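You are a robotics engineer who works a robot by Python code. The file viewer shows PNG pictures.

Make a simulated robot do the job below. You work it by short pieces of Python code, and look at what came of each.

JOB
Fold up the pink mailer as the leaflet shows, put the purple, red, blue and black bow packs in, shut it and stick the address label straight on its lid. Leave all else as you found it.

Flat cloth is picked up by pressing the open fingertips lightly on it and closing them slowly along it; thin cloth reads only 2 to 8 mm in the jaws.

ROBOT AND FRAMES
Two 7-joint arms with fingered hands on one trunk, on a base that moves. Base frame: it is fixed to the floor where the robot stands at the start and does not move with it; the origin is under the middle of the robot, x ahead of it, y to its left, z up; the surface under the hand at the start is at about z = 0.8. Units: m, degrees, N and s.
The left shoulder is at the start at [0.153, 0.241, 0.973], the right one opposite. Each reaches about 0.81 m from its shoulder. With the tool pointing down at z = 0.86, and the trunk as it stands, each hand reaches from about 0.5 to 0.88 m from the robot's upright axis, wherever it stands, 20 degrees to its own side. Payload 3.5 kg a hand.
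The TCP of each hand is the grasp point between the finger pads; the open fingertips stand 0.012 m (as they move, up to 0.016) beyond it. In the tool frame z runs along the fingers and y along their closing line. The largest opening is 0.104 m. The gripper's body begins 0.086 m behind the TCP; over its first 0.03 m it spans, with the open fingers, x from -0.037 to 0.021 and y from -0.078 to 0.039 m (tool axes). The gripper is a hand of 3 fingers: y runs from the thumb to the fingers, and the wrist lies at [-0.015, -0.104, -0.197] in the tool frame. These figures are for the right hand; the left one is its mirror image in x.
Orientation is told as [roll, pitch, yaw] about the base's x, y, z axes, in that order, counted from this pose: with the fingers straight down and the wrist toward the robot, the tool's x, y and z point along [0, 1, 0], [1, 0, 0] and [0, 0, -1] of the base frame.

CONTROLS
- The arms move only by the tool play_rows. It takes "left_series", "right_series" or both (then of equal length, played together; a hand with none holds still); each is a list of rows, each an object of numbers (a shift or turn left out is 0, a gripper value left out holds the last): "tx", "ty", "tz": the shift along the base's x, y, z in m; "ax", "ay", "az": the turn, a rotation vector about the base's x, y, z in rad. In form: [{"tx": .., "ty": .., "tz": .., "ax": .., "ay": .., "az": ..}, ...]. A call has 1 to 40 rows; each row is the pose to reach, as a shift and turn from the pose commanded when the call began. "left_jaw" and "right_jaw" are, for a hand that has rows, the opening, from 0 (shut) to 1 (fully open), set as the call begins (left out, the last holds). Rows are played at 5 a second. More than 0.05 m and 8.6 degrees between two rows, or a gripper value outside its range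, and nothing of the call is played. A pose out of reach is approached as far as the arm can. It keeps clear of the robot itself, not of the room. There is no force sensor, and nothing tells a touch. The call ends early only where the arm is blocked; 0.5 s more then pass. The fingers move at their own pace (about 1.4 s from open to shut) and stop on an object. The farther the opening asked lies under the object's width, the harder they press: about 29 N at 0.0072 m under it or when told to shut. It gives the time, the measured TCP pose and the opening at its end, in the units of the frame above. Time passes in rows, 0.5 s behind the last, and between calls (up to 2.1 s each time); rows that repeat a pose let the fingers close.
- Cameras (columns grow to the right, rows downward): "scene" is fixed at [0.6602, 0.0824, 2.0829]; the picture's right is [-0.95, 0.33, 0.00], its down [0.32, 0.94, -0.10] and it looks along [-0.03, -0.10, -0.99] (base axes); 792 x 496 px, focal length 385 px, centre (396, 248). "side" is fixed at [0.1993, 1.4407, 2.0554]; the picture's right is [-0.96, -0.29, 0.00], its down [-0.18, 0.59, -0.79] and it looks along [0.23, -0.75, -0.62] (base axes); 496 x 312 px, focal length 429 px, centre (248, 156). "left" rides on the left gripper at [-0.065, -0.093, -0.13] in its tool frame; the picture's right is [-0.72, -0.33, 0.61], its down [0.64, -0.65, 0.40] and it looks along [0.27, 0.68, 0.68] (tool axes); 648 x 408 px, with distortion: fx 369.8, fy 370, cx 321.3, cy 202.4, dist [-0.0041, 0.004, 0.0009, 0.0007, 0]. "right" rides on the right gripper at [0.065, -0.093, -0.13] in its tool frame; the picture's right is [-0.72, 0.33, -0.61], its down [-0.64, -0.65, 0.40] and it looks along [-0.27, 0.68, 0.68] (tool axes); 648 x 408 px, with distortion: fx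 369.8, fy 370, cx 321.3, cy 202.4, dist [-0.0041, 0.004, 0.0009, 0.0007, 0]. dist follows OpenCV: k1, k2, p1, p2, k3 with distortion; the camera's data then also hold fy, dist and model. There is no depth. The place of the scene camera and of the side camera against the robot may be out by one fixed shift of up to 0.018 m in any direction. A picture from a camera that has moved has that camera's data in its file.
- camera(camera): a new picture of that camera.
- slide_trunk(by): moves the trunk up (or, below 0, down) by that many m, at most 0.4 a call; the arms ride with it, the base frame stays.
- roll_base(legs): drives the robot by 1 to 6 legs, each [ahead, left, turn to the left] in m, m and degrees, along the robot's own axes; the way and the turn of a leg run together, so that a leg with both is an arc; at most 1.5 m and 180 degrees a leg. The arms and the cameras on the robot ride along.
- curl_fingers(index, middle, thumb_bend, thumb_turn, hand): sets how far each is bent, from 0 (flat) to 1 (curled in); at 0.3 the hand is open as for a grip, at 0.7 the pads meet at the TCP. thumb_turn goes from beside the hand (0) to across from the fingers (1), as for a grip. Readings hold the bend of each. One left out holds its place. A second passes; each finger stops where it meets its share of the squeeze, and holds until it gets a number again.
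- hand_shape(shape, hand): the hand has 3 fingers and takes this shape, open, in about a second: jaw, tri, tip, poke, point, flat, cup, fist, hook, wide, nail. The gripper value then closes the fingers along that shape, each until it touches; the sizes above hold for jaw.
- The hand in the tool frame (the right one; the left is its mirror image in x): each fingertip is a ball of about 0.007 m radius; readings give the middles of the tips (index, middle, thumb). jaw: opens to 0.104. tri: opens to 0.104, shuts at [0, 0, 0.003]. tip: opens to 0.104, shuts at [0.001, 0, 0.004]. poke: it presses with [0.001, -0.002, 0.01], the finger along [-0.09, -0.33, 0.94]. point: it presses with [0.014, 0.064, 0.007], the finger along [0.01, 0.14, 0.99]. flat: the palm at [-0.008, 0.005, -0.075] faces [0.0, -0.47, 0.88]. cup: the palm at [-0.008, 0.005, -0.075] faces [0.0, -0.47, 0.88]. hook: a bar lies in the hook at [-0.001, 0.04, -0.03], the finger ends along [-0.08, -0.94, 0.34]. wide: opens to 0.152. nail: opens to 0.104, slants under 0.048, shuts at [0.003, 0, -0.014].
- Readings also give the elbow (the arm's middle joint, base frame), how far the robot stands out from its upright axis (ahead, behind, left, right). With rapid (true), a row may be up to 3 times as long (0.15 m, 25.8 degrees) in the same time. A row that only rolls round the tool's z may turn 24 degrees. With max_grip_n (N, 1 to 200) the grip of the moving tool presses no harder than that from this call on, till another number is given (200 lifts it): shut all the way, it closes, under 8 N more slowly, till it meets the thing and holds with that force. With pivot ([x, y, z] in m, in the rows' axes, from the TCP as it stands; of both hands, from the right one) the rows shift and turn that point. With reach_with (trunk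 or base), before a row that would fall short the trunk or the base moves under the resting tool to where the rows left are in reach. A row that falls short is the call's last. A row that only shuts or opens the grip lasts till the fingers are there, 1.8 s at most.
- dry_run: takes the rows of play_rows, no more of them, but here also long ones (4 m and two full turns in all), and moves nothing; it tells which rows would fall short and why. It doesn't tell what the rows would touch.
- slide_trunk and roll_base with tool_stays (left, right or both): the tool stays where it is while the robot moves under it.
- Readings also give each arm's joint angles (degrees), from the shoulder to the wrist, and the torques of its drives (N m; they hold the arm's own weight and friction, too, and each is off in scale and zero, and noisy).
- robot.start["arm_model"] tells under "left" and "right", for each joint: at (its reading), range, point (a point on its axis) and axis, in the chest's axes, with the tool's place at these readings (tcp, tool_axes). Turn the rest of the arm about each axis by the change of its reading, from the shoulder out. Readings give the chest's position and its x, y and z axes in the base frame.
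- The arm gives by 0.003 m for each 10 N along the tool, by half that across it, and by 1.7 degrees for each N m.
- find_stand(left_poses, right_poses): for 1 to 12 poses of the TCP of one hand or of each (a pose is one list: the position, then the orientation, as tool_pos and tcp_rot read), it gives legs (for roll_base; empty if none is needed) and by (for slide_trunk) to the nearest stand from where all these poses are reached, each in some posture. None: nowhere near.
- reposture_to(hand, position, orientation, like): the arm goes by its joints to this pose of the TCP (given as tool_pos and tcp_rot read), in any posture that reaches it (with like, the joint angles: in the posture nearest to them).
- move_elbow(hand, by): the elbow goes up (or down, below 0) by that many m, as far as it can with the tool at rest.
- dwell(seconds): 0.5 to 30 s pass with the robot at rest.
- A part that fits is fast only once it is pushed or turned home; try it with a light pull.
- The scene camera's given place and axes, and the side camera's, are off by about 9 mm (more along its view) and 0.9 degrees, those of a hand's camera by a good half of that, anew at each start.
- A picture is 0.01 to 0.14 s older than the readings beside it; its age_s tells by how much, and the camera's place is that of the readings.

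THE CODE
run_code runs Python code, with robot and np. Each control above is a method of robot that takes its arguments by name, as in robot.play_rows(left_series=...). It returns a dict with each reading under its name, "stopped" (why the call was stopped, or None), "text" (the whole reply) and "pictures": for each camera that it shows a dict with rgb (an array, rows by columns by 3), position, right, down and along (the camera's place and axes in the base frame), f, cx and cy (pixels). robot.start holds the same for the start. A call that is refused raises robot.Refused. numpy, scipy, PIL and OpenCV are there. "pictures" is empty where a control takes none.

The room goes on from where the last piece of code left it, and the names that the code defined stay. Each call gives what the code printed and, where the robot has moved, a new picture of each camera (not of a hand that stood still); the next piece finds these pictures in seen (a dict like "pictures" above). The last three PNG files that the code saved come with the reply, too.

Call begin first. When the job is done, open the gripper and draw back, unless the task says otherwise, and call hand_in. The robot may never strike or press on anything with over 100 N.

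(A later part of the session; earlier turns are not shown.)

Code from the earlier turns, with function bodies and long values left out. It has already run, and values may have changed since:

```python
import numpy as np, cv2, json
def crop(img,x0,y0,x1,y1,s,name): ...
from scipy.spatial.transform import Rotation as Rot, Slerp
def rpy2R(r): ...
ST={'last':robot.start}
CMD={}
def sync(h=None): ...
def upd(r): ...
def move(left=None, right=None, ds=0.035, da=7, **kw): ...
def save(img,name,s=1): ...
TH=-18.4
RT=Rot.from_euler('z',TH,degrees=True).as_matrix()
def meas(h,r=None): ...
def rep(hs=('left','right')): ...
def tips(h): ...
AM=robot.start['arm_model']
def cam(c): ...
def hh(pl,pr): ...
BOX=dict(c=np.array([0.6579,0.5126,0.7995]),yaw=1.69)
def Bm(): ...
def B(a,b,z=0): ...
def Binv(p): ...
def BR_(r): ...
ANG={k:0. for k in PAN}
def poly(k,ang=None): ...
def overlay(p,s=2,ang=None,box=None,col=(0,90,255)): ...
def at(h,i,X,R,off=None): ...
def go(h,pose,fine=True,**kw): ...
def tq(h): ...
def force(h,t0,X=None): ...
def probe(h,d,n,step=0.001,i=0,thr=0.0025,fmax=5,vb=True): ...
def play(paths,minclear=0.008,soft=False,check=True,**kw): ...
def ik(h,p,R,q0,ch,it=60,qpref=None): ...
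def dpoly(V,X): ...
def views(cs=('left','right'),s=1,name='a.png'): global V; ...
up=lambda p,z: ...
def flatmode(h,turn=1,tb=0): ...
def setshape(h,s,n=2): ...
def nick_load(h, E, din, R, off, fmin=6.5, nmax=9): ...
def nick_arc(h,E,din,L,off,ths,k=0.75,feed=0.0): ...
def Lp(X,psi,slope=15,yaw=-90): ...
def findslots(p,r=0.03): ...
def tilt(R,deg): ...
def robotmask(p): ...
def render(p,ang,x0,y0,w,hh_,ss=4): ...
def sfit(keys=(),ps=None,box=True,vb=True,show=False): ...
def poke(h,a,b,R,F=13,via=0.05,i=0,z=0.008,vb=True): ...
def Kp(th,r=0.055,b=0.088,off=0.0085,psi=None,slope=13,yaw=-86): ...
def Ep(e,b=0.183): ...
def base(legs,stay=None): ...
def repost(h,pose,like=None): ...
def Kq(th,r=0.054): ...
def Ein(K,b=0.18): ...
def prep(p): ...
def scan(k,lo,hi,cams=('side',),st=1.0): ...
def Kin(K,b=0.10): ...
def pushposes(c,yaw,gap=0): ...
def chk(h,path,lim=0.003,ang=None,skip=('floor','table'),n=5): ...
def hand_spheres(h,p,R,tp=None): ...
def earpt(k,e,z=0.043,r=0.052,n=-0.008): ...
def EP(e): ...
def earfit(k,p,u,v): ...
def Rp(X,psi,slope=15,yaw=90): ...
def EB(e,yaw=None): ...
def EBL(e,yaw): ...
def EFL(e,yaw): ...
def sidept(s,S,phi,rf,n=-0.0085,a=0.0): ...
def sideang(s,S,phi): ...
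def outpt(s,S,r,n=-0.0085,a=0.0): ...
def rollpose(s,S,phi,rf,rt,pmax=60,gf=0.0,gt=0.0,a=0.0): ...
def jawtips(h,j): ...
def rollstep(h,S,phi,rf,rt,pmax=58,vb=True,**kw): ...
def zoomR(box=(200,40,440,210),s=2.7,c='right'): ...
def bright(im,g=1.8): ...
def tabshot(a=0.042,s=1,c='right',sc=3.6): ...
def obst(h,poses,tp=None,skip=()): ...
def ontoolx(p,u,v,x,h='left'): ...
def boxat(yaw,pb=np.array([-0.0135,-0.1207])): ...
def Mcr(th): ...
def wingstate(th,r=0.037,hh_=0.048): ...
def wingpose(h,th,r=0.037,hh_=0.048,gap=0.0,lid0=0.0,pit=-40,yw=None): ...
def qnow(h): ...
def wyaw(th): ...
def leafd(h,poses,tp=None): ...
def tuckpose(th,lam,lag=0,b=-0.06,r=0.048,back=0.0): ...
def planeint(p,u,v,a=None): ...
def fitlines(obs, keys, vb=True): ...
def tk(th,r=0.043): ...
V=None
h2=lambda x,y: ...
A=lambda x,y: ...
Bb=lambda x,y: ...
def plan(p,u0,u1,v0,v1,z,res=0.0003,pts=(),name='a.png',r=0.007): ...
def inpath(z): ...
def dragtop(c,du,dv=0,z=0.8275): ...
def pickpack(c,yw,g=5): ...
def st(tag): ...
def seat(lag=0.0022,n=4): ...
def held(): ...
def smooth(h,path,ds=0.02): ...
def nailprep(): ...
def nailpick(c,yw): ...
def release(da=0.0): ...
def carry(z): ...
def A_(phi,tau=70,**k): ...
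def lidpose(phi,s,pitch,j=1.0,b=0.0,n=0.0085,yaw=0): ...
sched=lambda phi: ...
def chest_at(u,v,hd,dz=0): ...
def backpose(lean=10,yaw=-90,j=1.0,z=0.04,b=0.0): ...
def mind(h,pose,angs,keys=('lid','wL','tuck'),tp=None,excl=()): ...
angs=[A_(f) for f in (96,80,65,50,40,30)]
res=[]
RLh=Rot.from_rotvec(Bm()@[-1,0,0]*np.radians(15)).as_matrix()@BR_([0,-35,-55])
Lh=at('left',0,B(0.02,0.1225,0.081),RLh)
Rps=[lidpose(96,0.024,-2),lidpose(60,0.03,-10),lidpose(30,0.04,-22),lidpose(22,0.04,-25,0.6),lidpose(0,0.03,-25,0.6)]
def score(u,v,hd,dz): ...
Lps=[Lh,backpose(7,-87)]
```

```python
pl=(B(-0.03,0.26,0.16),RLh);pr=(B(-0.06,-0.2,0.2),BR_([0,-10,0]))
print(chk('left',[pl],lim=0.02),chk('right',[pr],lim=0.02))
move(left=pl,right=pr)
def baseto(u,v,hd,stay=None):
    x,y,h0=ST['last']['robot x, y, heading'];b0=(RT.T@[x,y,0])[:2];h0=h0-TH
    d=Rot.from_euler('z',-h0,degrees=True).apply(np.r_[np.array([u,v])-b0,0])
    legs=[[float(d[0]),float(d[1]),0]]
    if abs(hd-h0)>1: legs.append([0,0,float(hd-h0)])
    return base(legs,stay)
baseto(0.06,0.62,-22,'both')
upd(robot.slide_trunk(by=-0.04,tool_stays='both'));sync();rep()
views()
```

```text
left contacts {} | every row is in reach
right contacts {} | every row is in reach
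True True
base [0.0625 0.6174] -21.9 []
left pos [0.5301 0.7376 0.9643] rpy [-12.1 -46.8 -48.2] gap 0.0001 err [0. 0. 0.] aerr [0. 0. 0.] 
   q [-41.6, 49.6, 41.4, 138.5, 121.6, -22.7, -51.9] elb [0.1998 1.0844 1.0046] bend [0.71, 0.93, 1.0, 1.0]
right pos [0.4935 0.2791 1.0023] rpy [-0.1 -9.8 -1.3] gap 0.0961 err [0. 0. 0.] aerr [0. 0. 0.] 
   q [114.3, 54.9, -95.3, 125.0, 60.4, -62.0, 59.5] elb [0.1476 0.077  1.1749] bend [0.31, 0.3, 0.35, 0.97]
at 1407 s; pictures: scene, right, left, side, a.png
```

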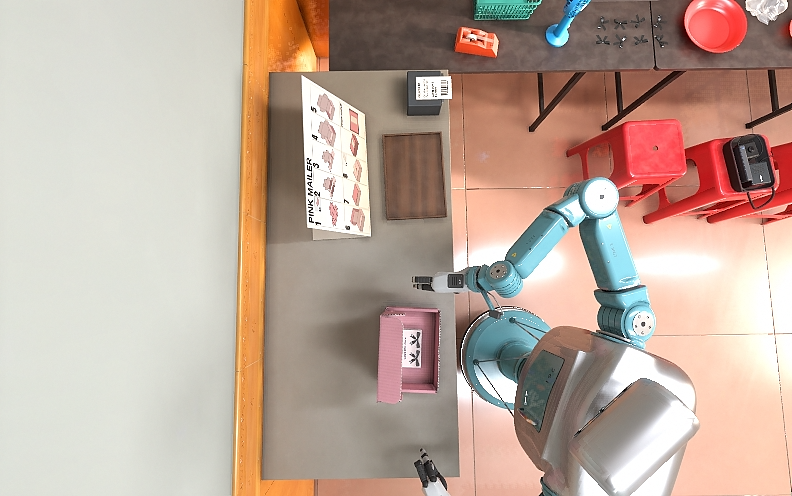

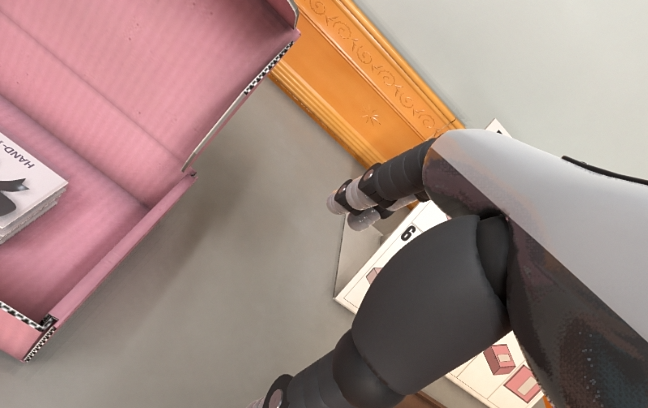

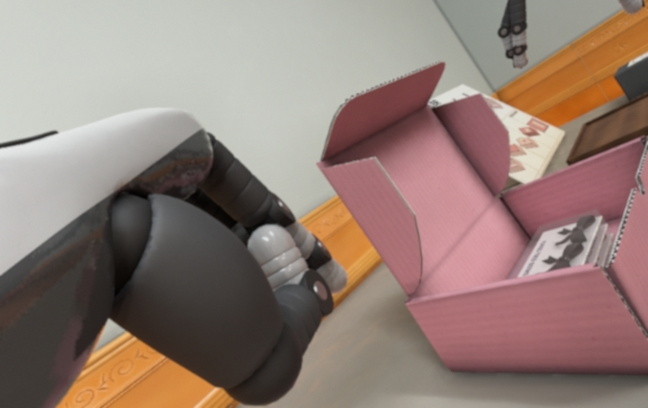

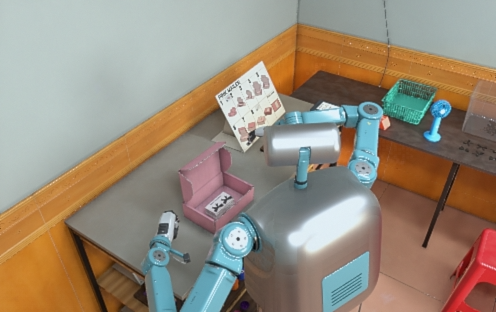

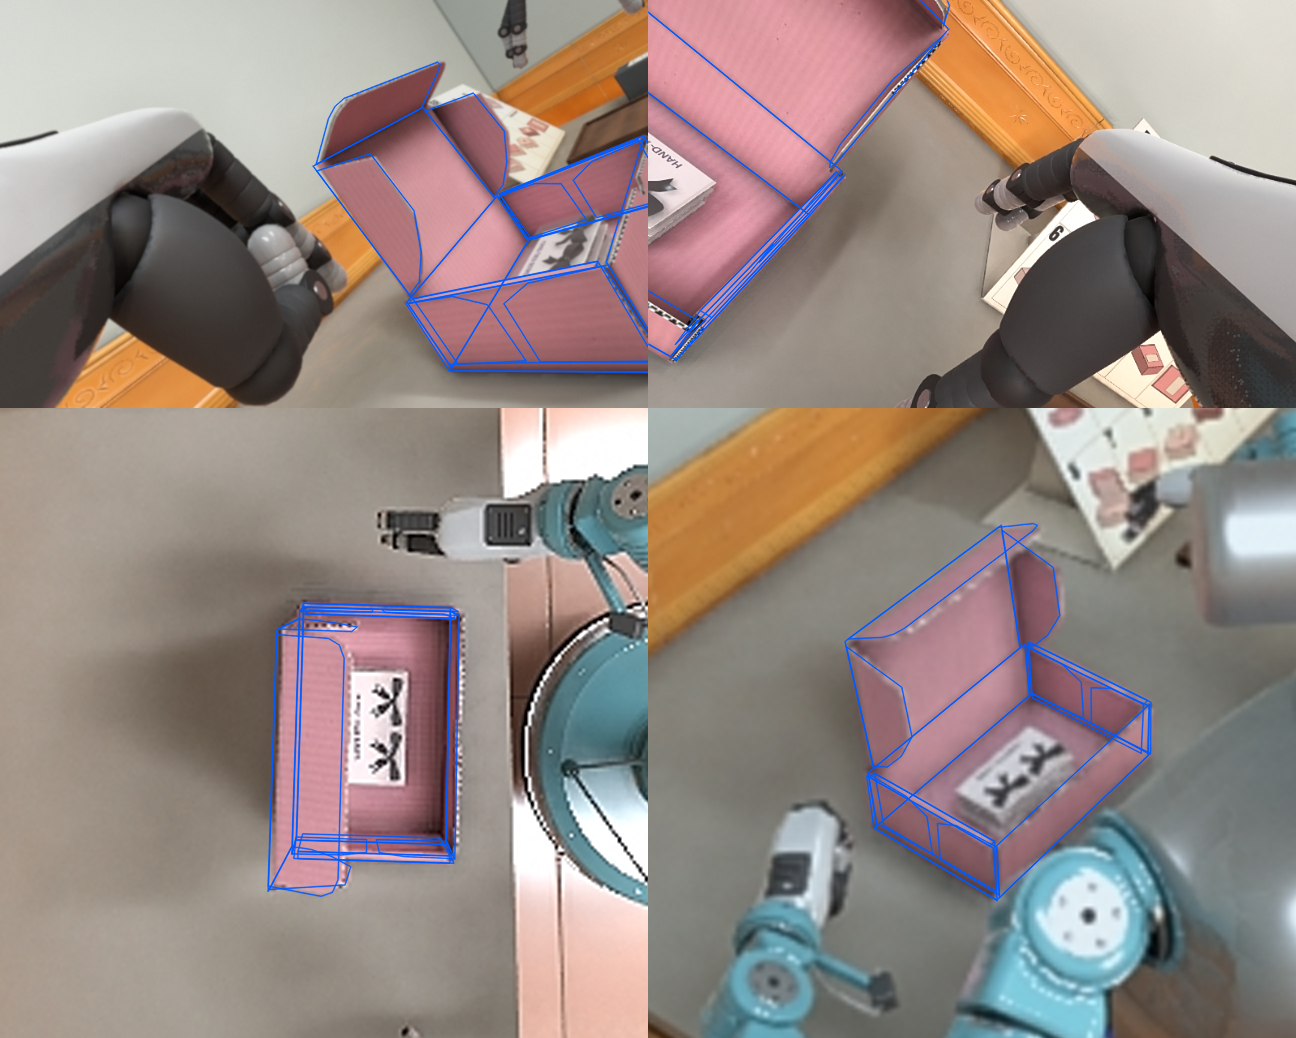

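```python
Lh=at('left',0,B(0.02,0.122,0.081),RLh)
lp=[(Lh[0]+Bm()@[0,0.03,0.025],RLh),up(Lh,0.006)]
P0=lidpose(96,0.024,-2);P0=(P0[0]+Bm()@[0.012,0,0],P0[1])
rp=[(B(-0.02,-0.2,0.30),BR_([0,-6,0])),up(P0,0.085)]
print(chk('left',lp,lim=0.004),chk('right',rp,lim=0.015))
move(right=rp,right_jaw=1.0)
go('left',lp,ds=0.02)
views()
p=cam('left');im=np.ascontiguousarray(overlay(p,2)) if False else None
crop(p['rgb'],280,170,460,340,6,'b.png');print(Binv(tips('left')[0]))
```

```text
left contacts {} | every row is in reach
right contacts {} | every row is in reach
True True
[0.0199 0.1208 0.0865]
at 1416 s; pictures: scene, right, left, side, a.png, b.png
```

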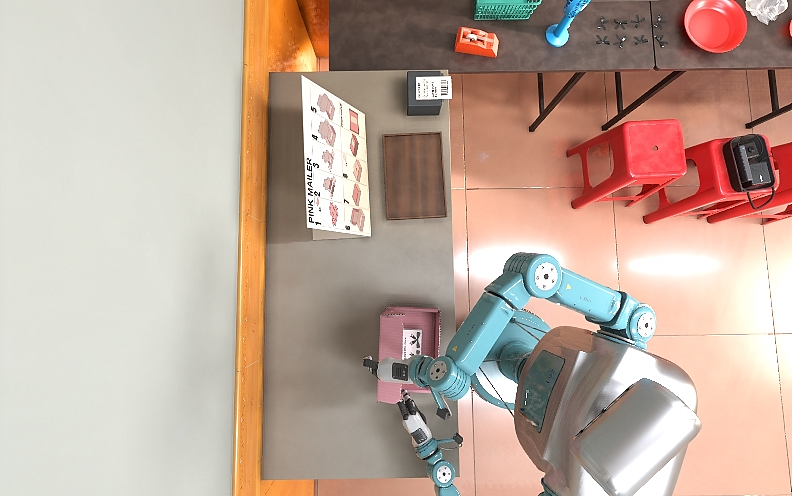

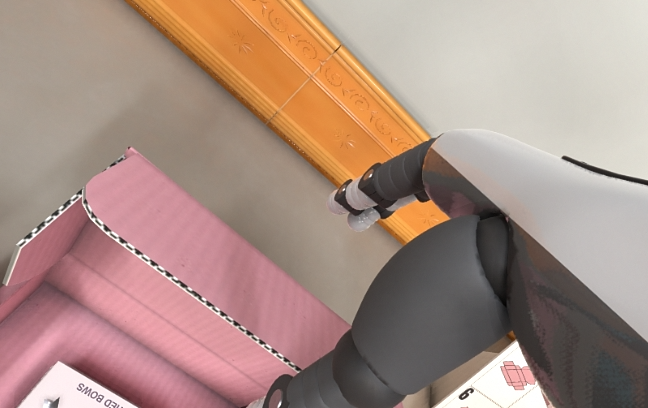

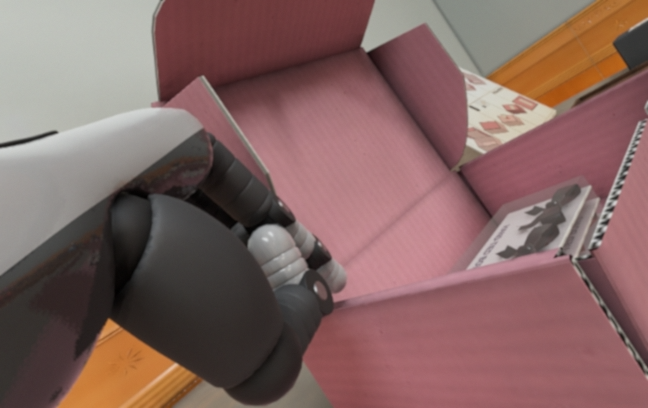

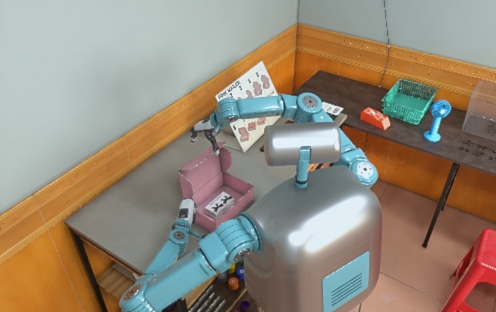

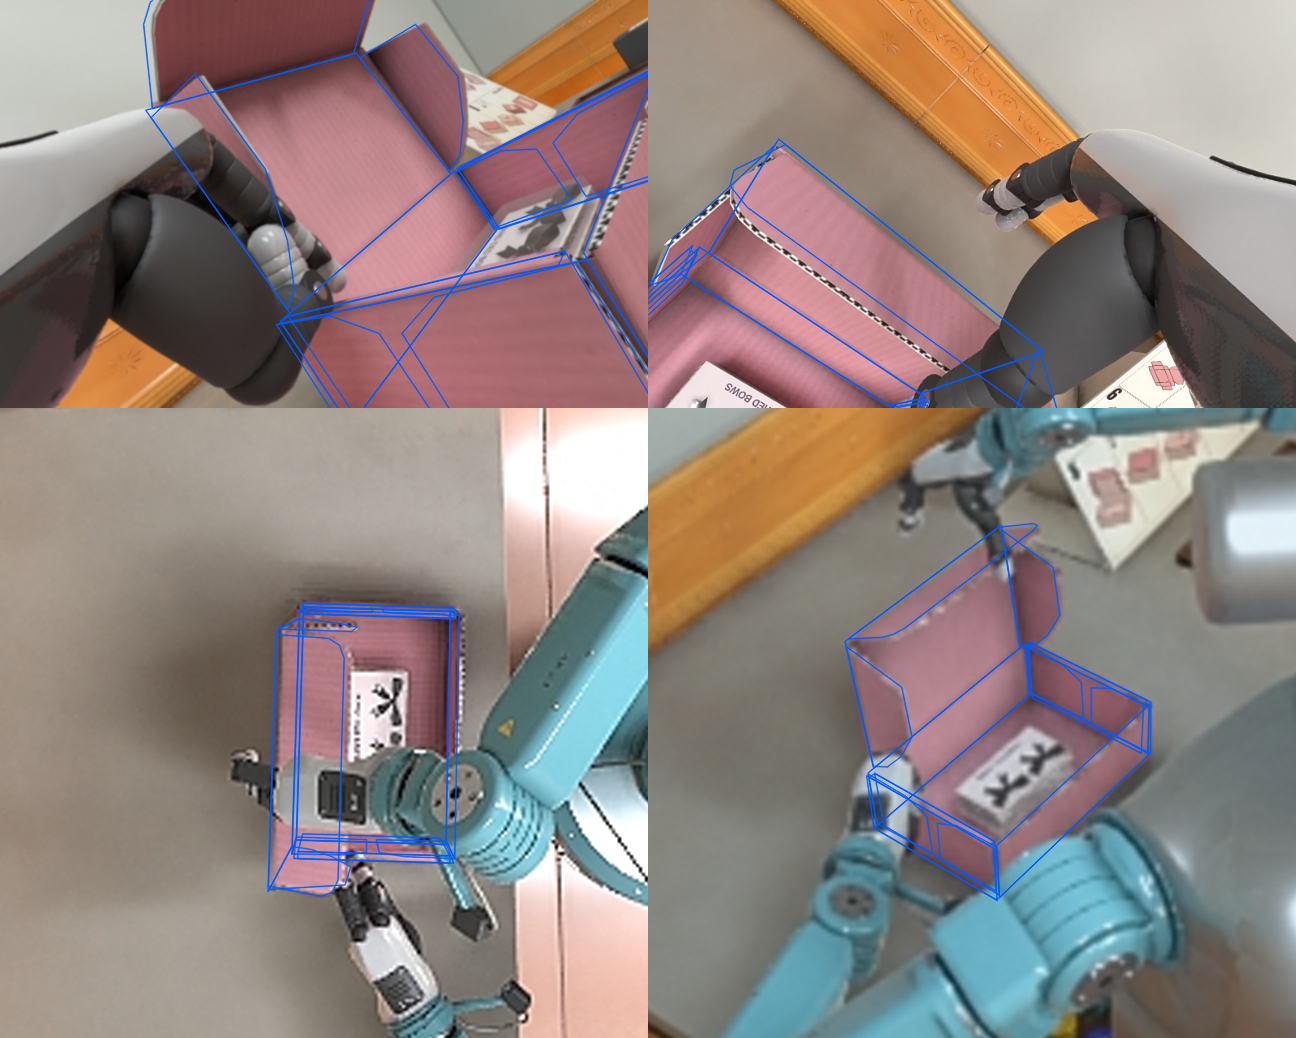

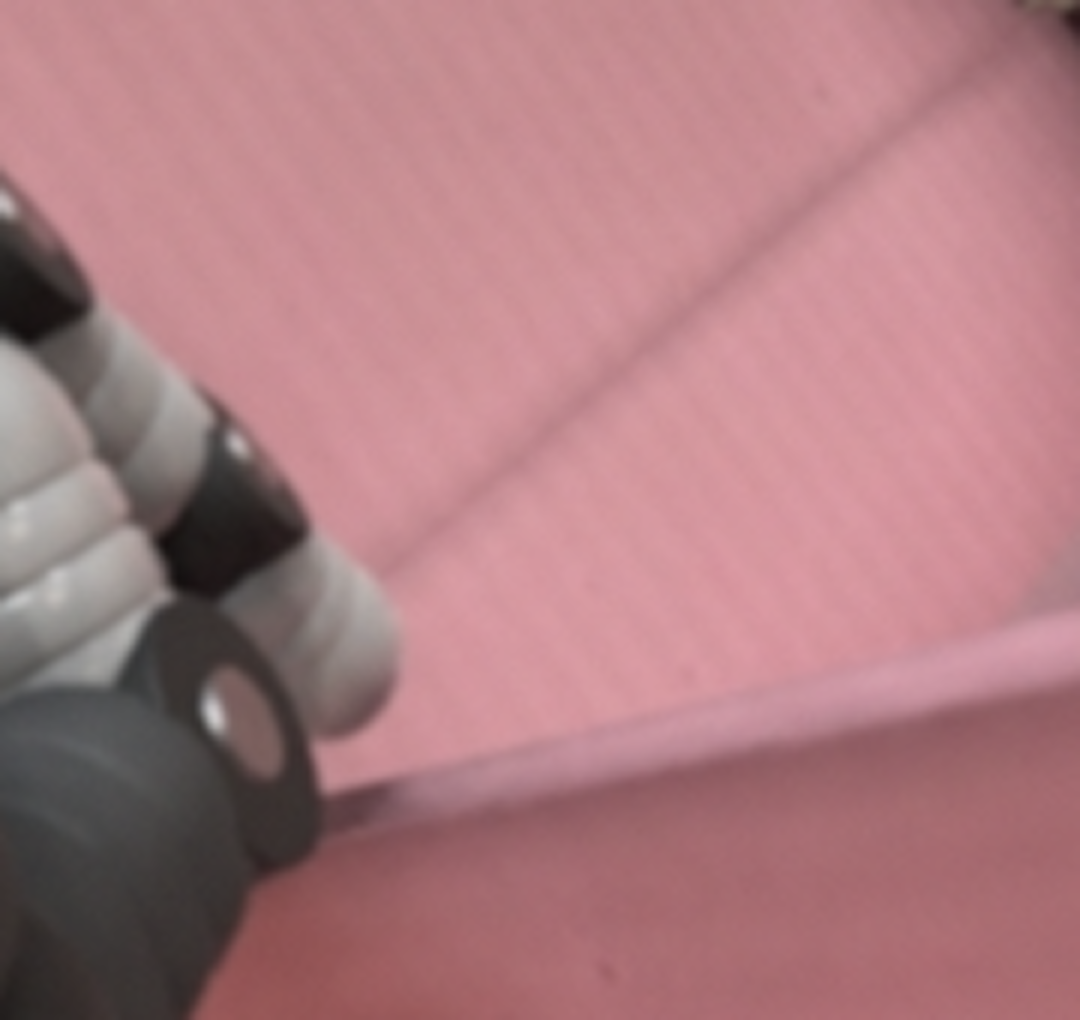

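```python
BOX['c']=np.array([0.5543,0.4750,0.8015])
Lh=at('left',0,B(0.02,0.1215,0.084),RLh)
go('left',Lh,ds=0.004);sync('left');qL0=tq('left')
probe('left',[0,0,-1],10,step=0.001,thr=0.0045,fmax=8)
print(Binv(tips('left')[0]))
P0=lidpose(96,0.024,-2);P0=(P0[0]+Bm()@[0.010,0,0],P0[1])
move(right=P0,ds=0.02)
views()
```

```text
0 tip [0.5783 0.5952 0.8845] lag -0.0010 F [ 0.3 -0.1 -0.6]
1 tip [0.5761 0.5955 0.8836] lag -0.0009 F [ 1.3 -1.7 -0.9]
2 tip [0.5762 0.5955 0.8837] lag 0.0002 F [ 1.3 -2.1 -0.7]
3 tip [0.5778 0.5959 0.883 ] lag 0.0005 F [ 1.2 -1.1 -0.4]
4 tip [0.5769 0.5952 0.8804] lag -0.0011 F [ 1.2 -1.2  1.3]
5 tip [0.5764 0.5964 0.8831] lag 0.0025 F [-0.7 -0.5  3.2]
6 tip [0.5765 0.5962 0.8827] lag 0.0031 F [-0. -1.  5.]
7 tip [0.5763 0.5957 0.8799] lag 0.0014 F [ 0.5 -1.3  6.6]
8 tip [0.5751 0.5963 0.8804] lag 0.0028 F [-0.5  1.5 11.2]
[0.0183 0.1217 0.0789]
at 1426 s; pictures: scene, right, left, side, a.png
```

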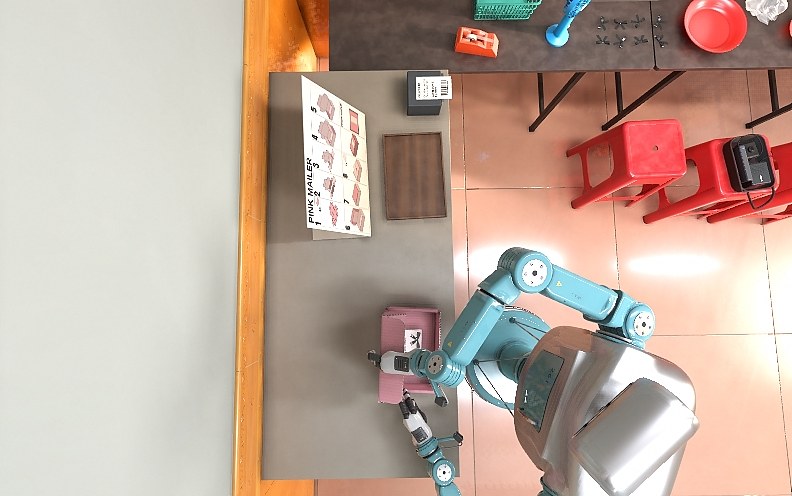

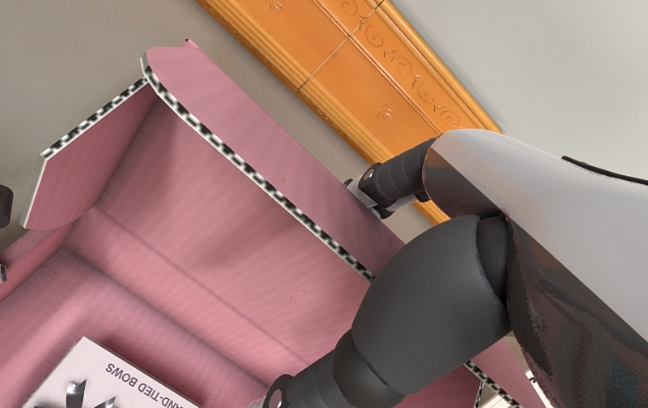

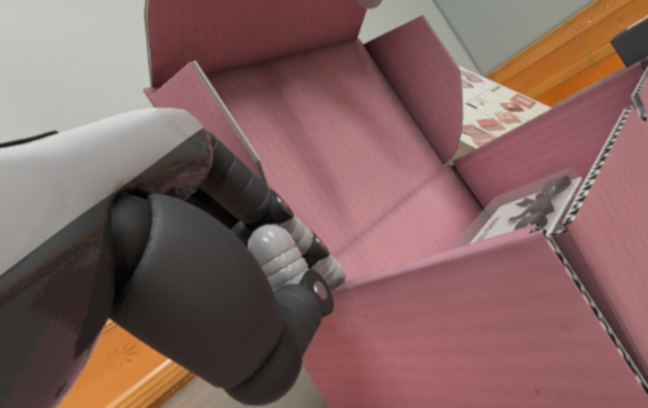

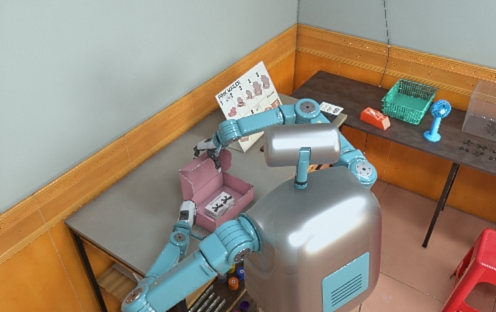

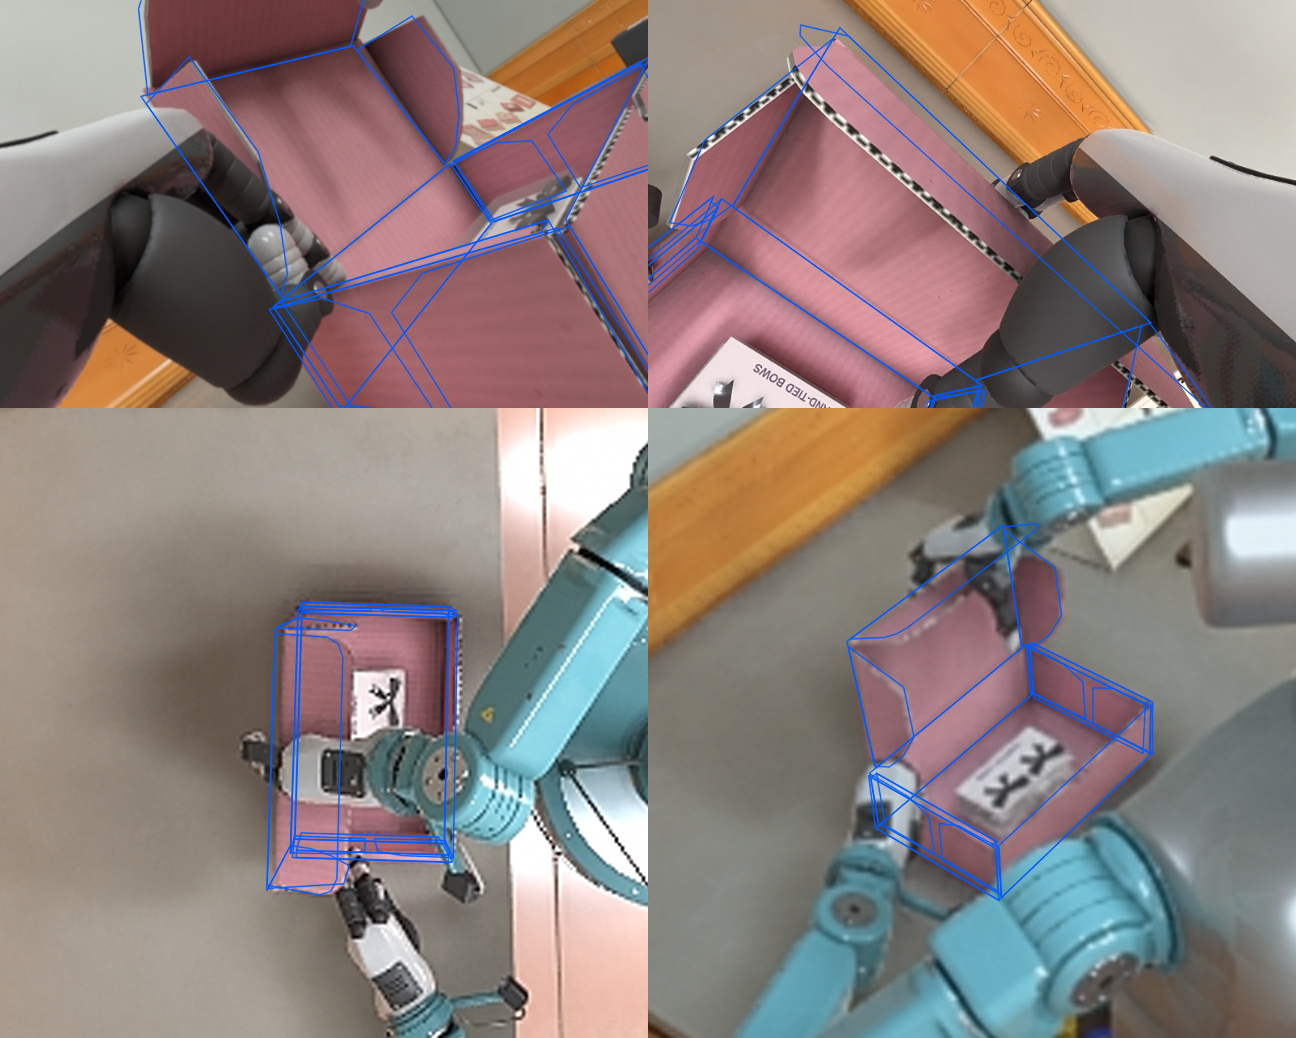

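```python
bb=0.045
sched=lambda phi:(np.interp(phi,[30,60,96],[0.04,0.028,0.016]),np.interp(phi,[30,60,96],[-22,-10,-2]))
P1=lidpose(96,0.012,-2,b=bb);P1=(P1[0]+Bm()@[0.010,0,0],P1[1])
move(right=[up(CMD['right'],0.012),P1],ds=0.015)
path=[lidpose(f,*sched(f),b=bb) for f in np.arange(96,69,-2)]
print([round(hh(CMD['left'],q),3) for q in path[::4]],hh(CMD['left'],lidpose(30,*sched(30),b=bb)))
play({'right':path})
ANG['lid']=180-ANG['K']-70
views();print(Binv(tips('left')[0]),force('left',qL0,tips('left')[0]).round(1))
```

```text
[np.float64(0.106), np.float64(0.108), np.float64(0.105), np.float64(0.097)] 0.07257608073365535
[0.0193 0.1211 0.0788] [-1.6  1.8 10.3]
at 1433 s; pictures: scene, right, side, a.png
```

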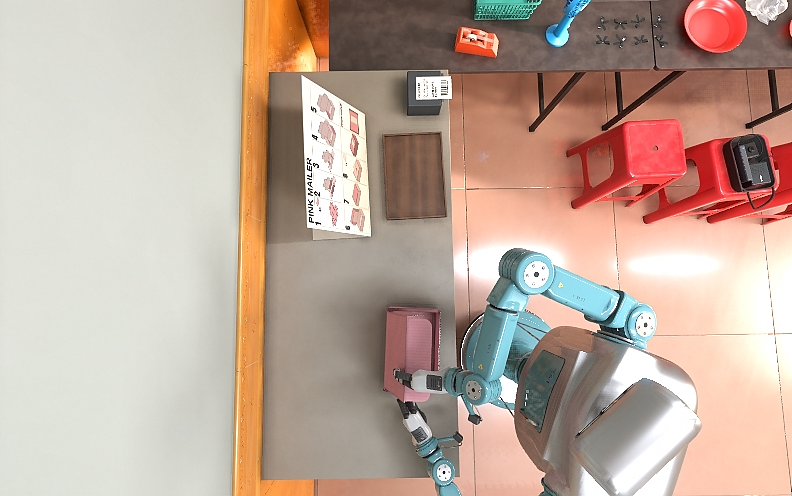

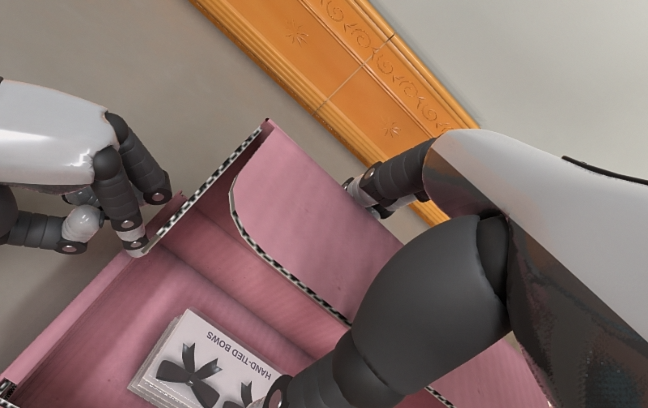

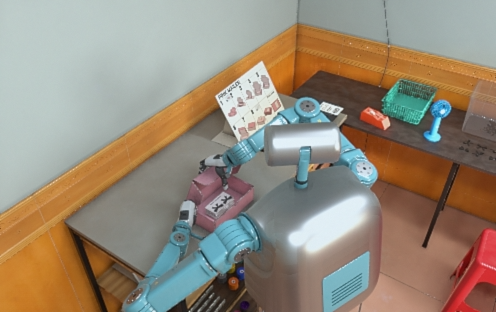

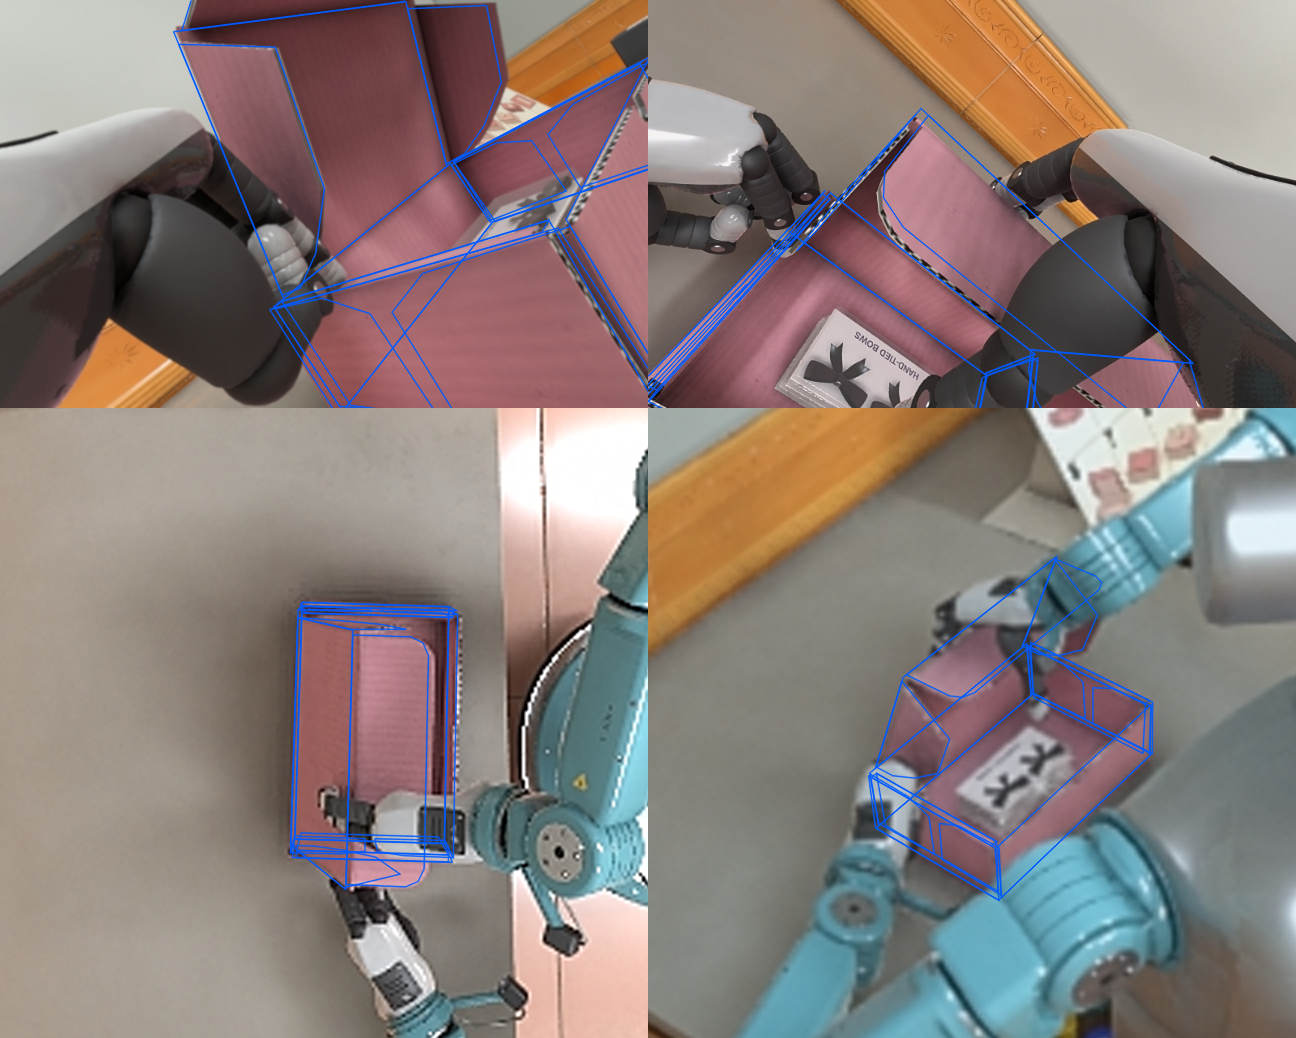

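```python
qR0=tq('right')
def sweep(f0,f1,st=2):
    play({'right':[lidpose(f,*sched(f),b=bb) for f in np.arange(f0,f1-0.1,-st)]})
    ANG['lid']=180-ANG['K']-f1
    views();print(Binv(tips('left')[0]),force('left',qL0,tips('left')[0]).round(1),'R',force('right',qR0).round(1),(meas('right')[0]-CMD['right'][0]).round(4))
    save(np.hstack([V['left']['rgb'],V['right']['rgb']]) if isinstance(V,dict) else np.hstack([cam('left')['rgb'],cam('right')['rgb']]),'b.png',1.3)
sweep(68,52)
```

```text
[0.017  0.122  0.0764] [-5.7  0.9 11.4] R [ 3.1 -2.1 10.5] [ 0.0027 -0.0009  0.0063]
at 1438 s; pictures: scene, right, side, a.png, b.png
```

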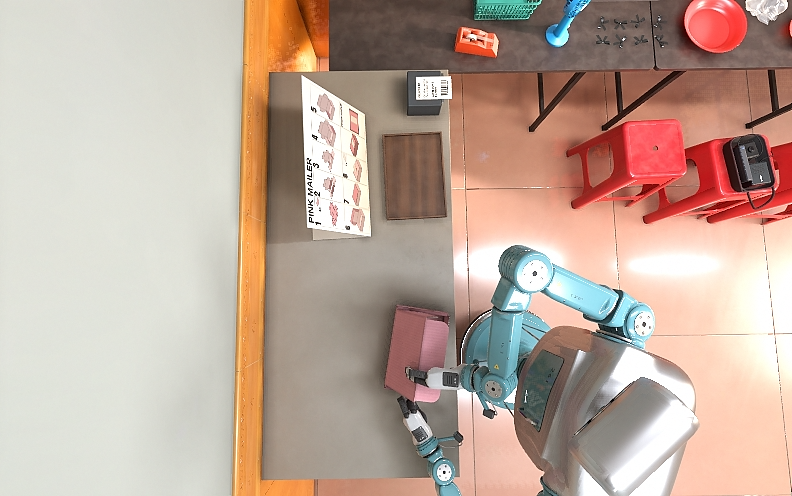

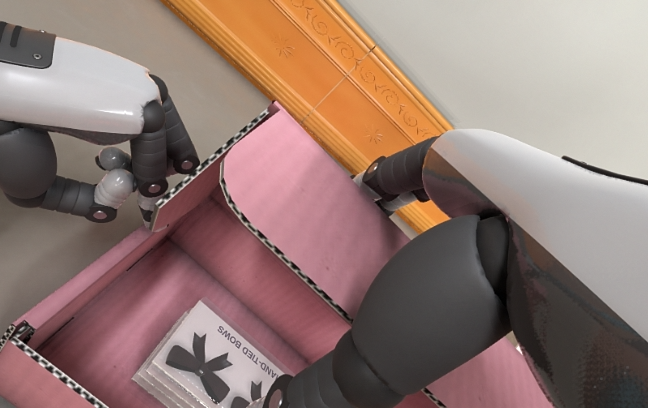

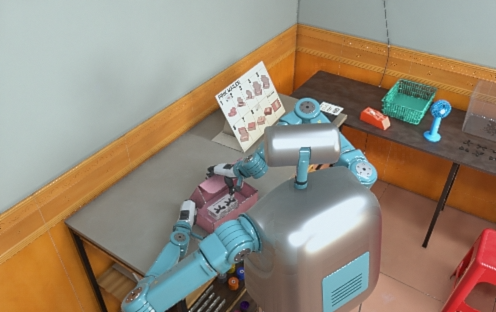

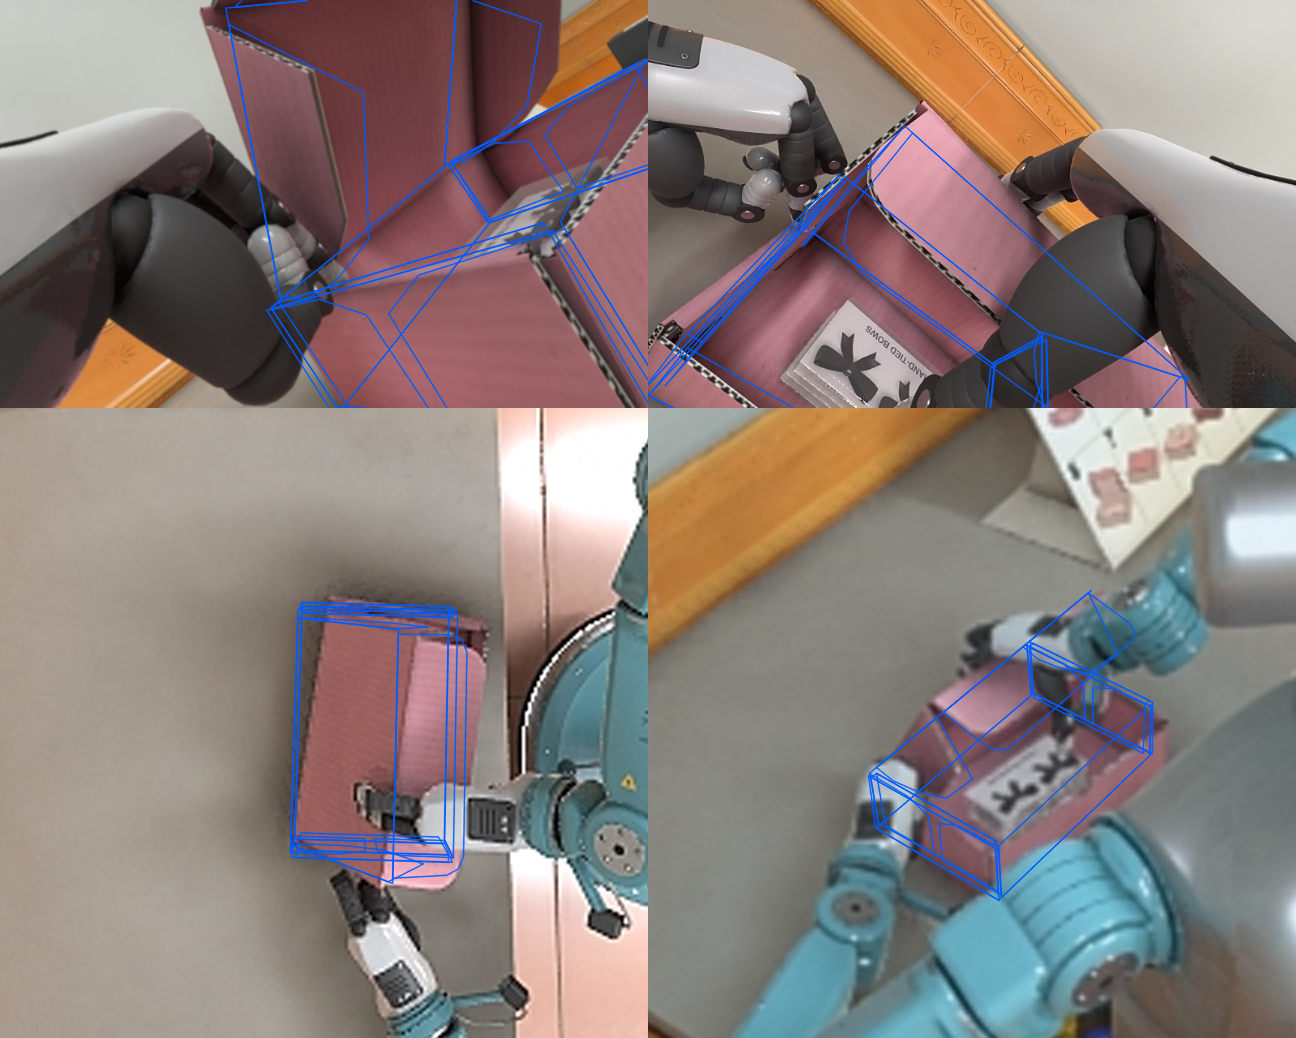

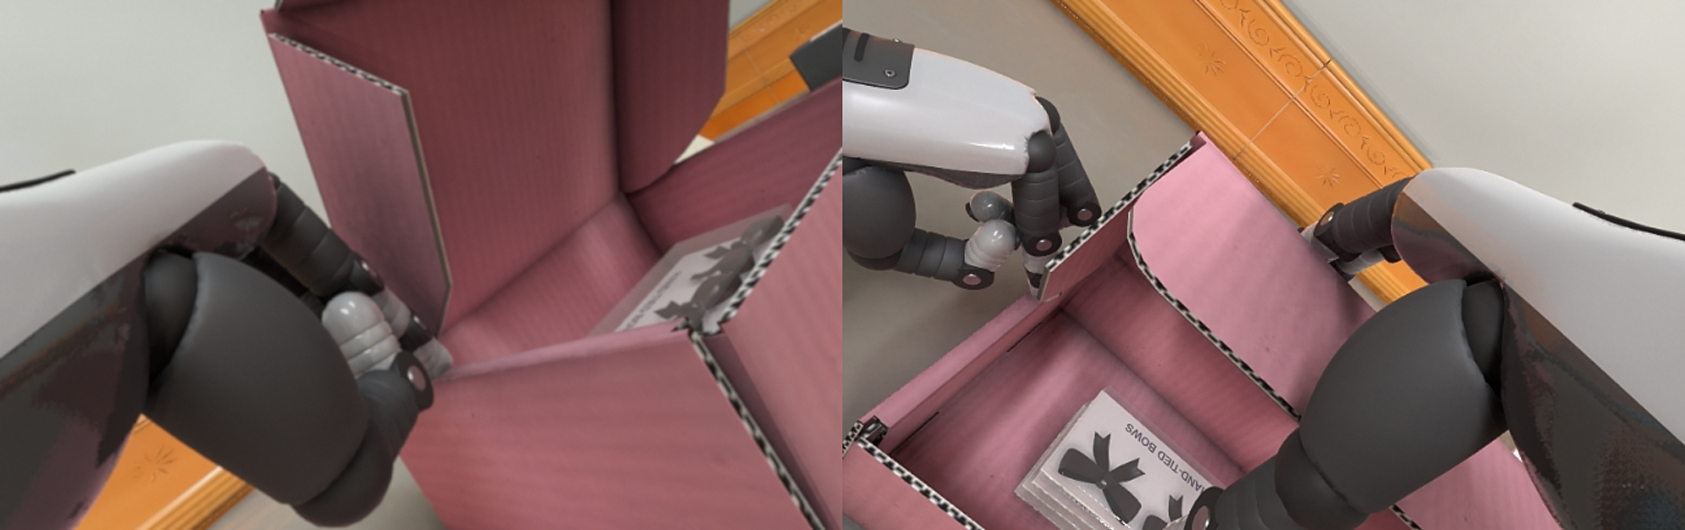

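```python
play({'right':[lidpose(f,*sched(f),b=bb) for f in np.arange(54,89,2)]})
ANG['lid']=180-ANG['K']-84
pv=tips('left')[0].copy();pv[2]=0.8015
Rz=Rot.from_euler('z',-7,degrees=True).as_matrix();BOX['c']=pv+Rz@(BOX['c']-pv);BOX['yaw']-=7
views();print(BOX,force('left',qL0,tips('left')[0]).round(1))
```

```text
{'c': array([0.54  , 0.4787, 0.8015]), 'yaw': np.float64(-8.17938739762992)} [ 0.7 -0.5  6.6]
at 1445 s; pictures: scene, right, side, a.png
```

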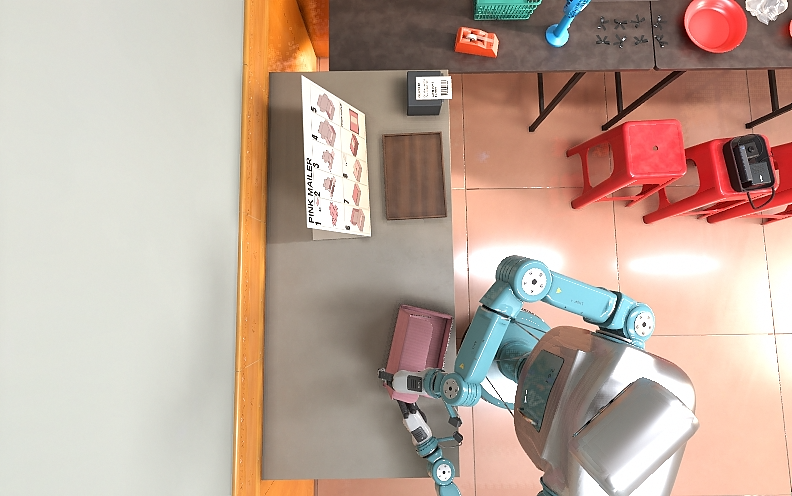

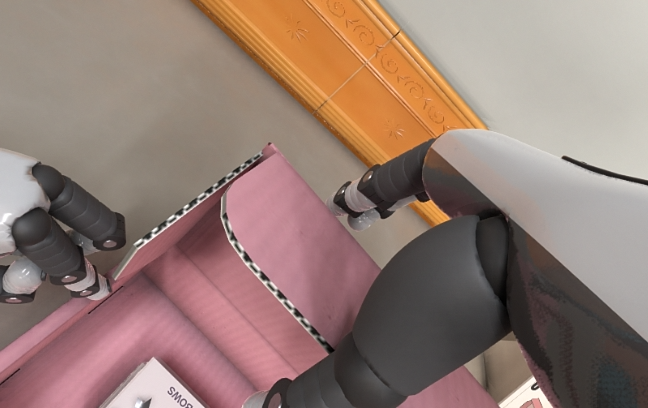

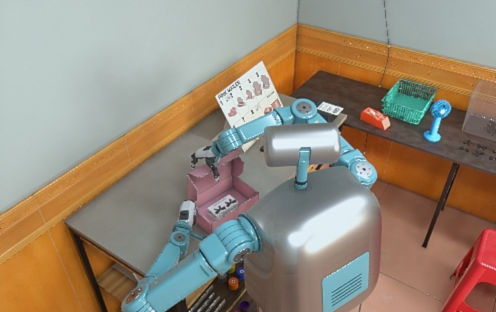

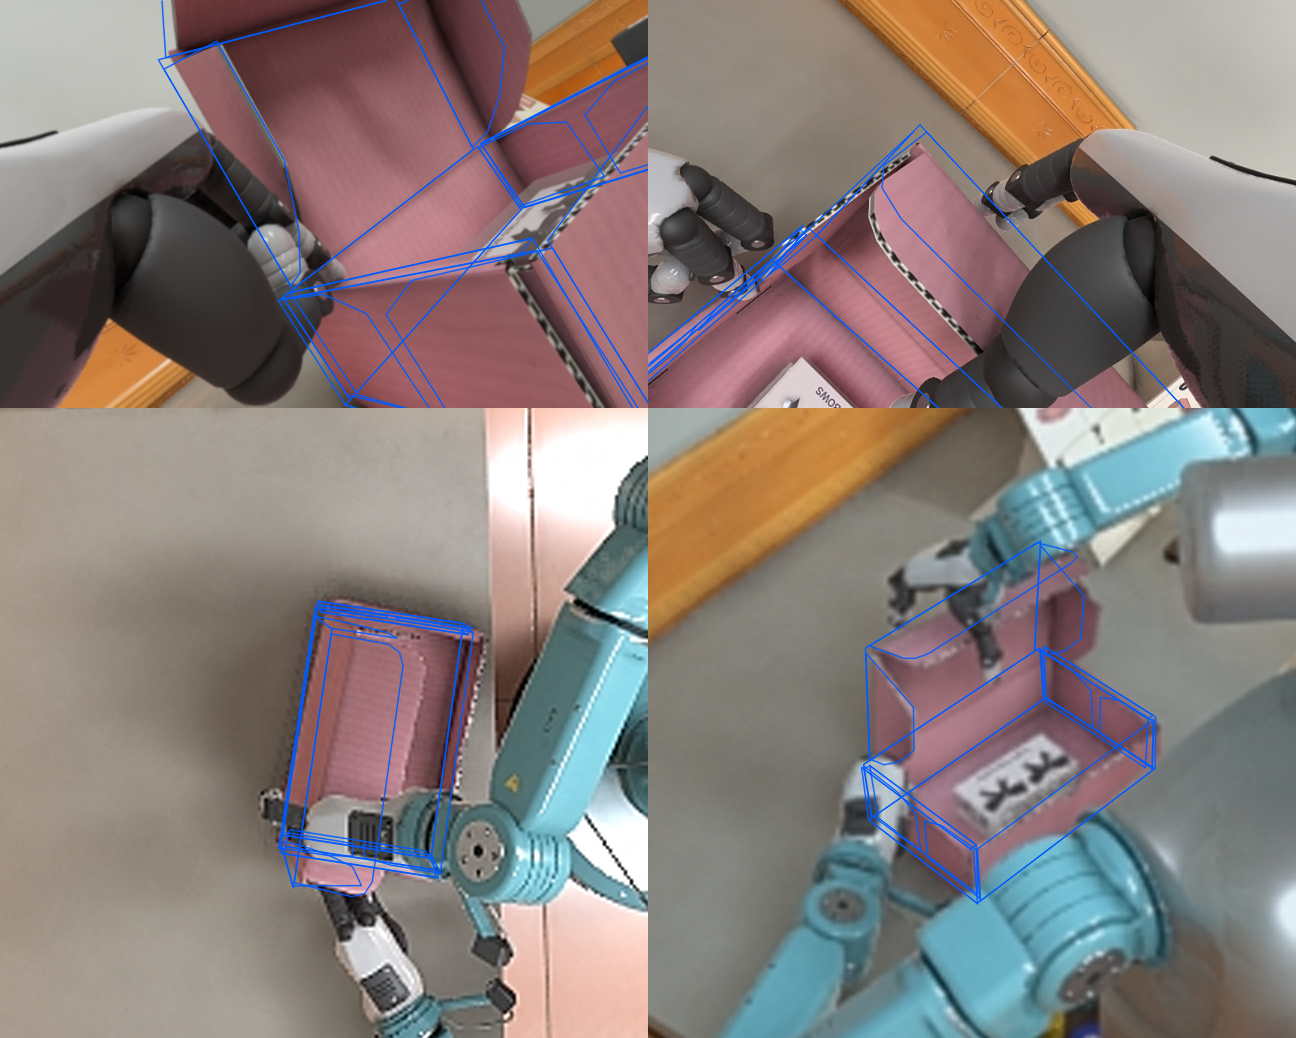

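```python
move(right=[(CMD['right'][0]+[0.005,0,0.08],None),(np.array([0.50,0.30,1.08]),rpy2R([0,-10,-5])),(np.array([0.45,0.26,0.97]),rpy2R([0,-10,-5]))])
ANG['lid']=12;BOX['yaw']=-11;BOX['c']=np.array([0.533,0.48,0.8015])
sfit(['lid','tuck']);views()
```

```text
fit [0.5383 0.4774 0.8015] -12.09 {'lid': np.float64(18.4), 'tuck': np.float64(52.0)}
at 1450 s; pictures: scene, right, side, a.png
```

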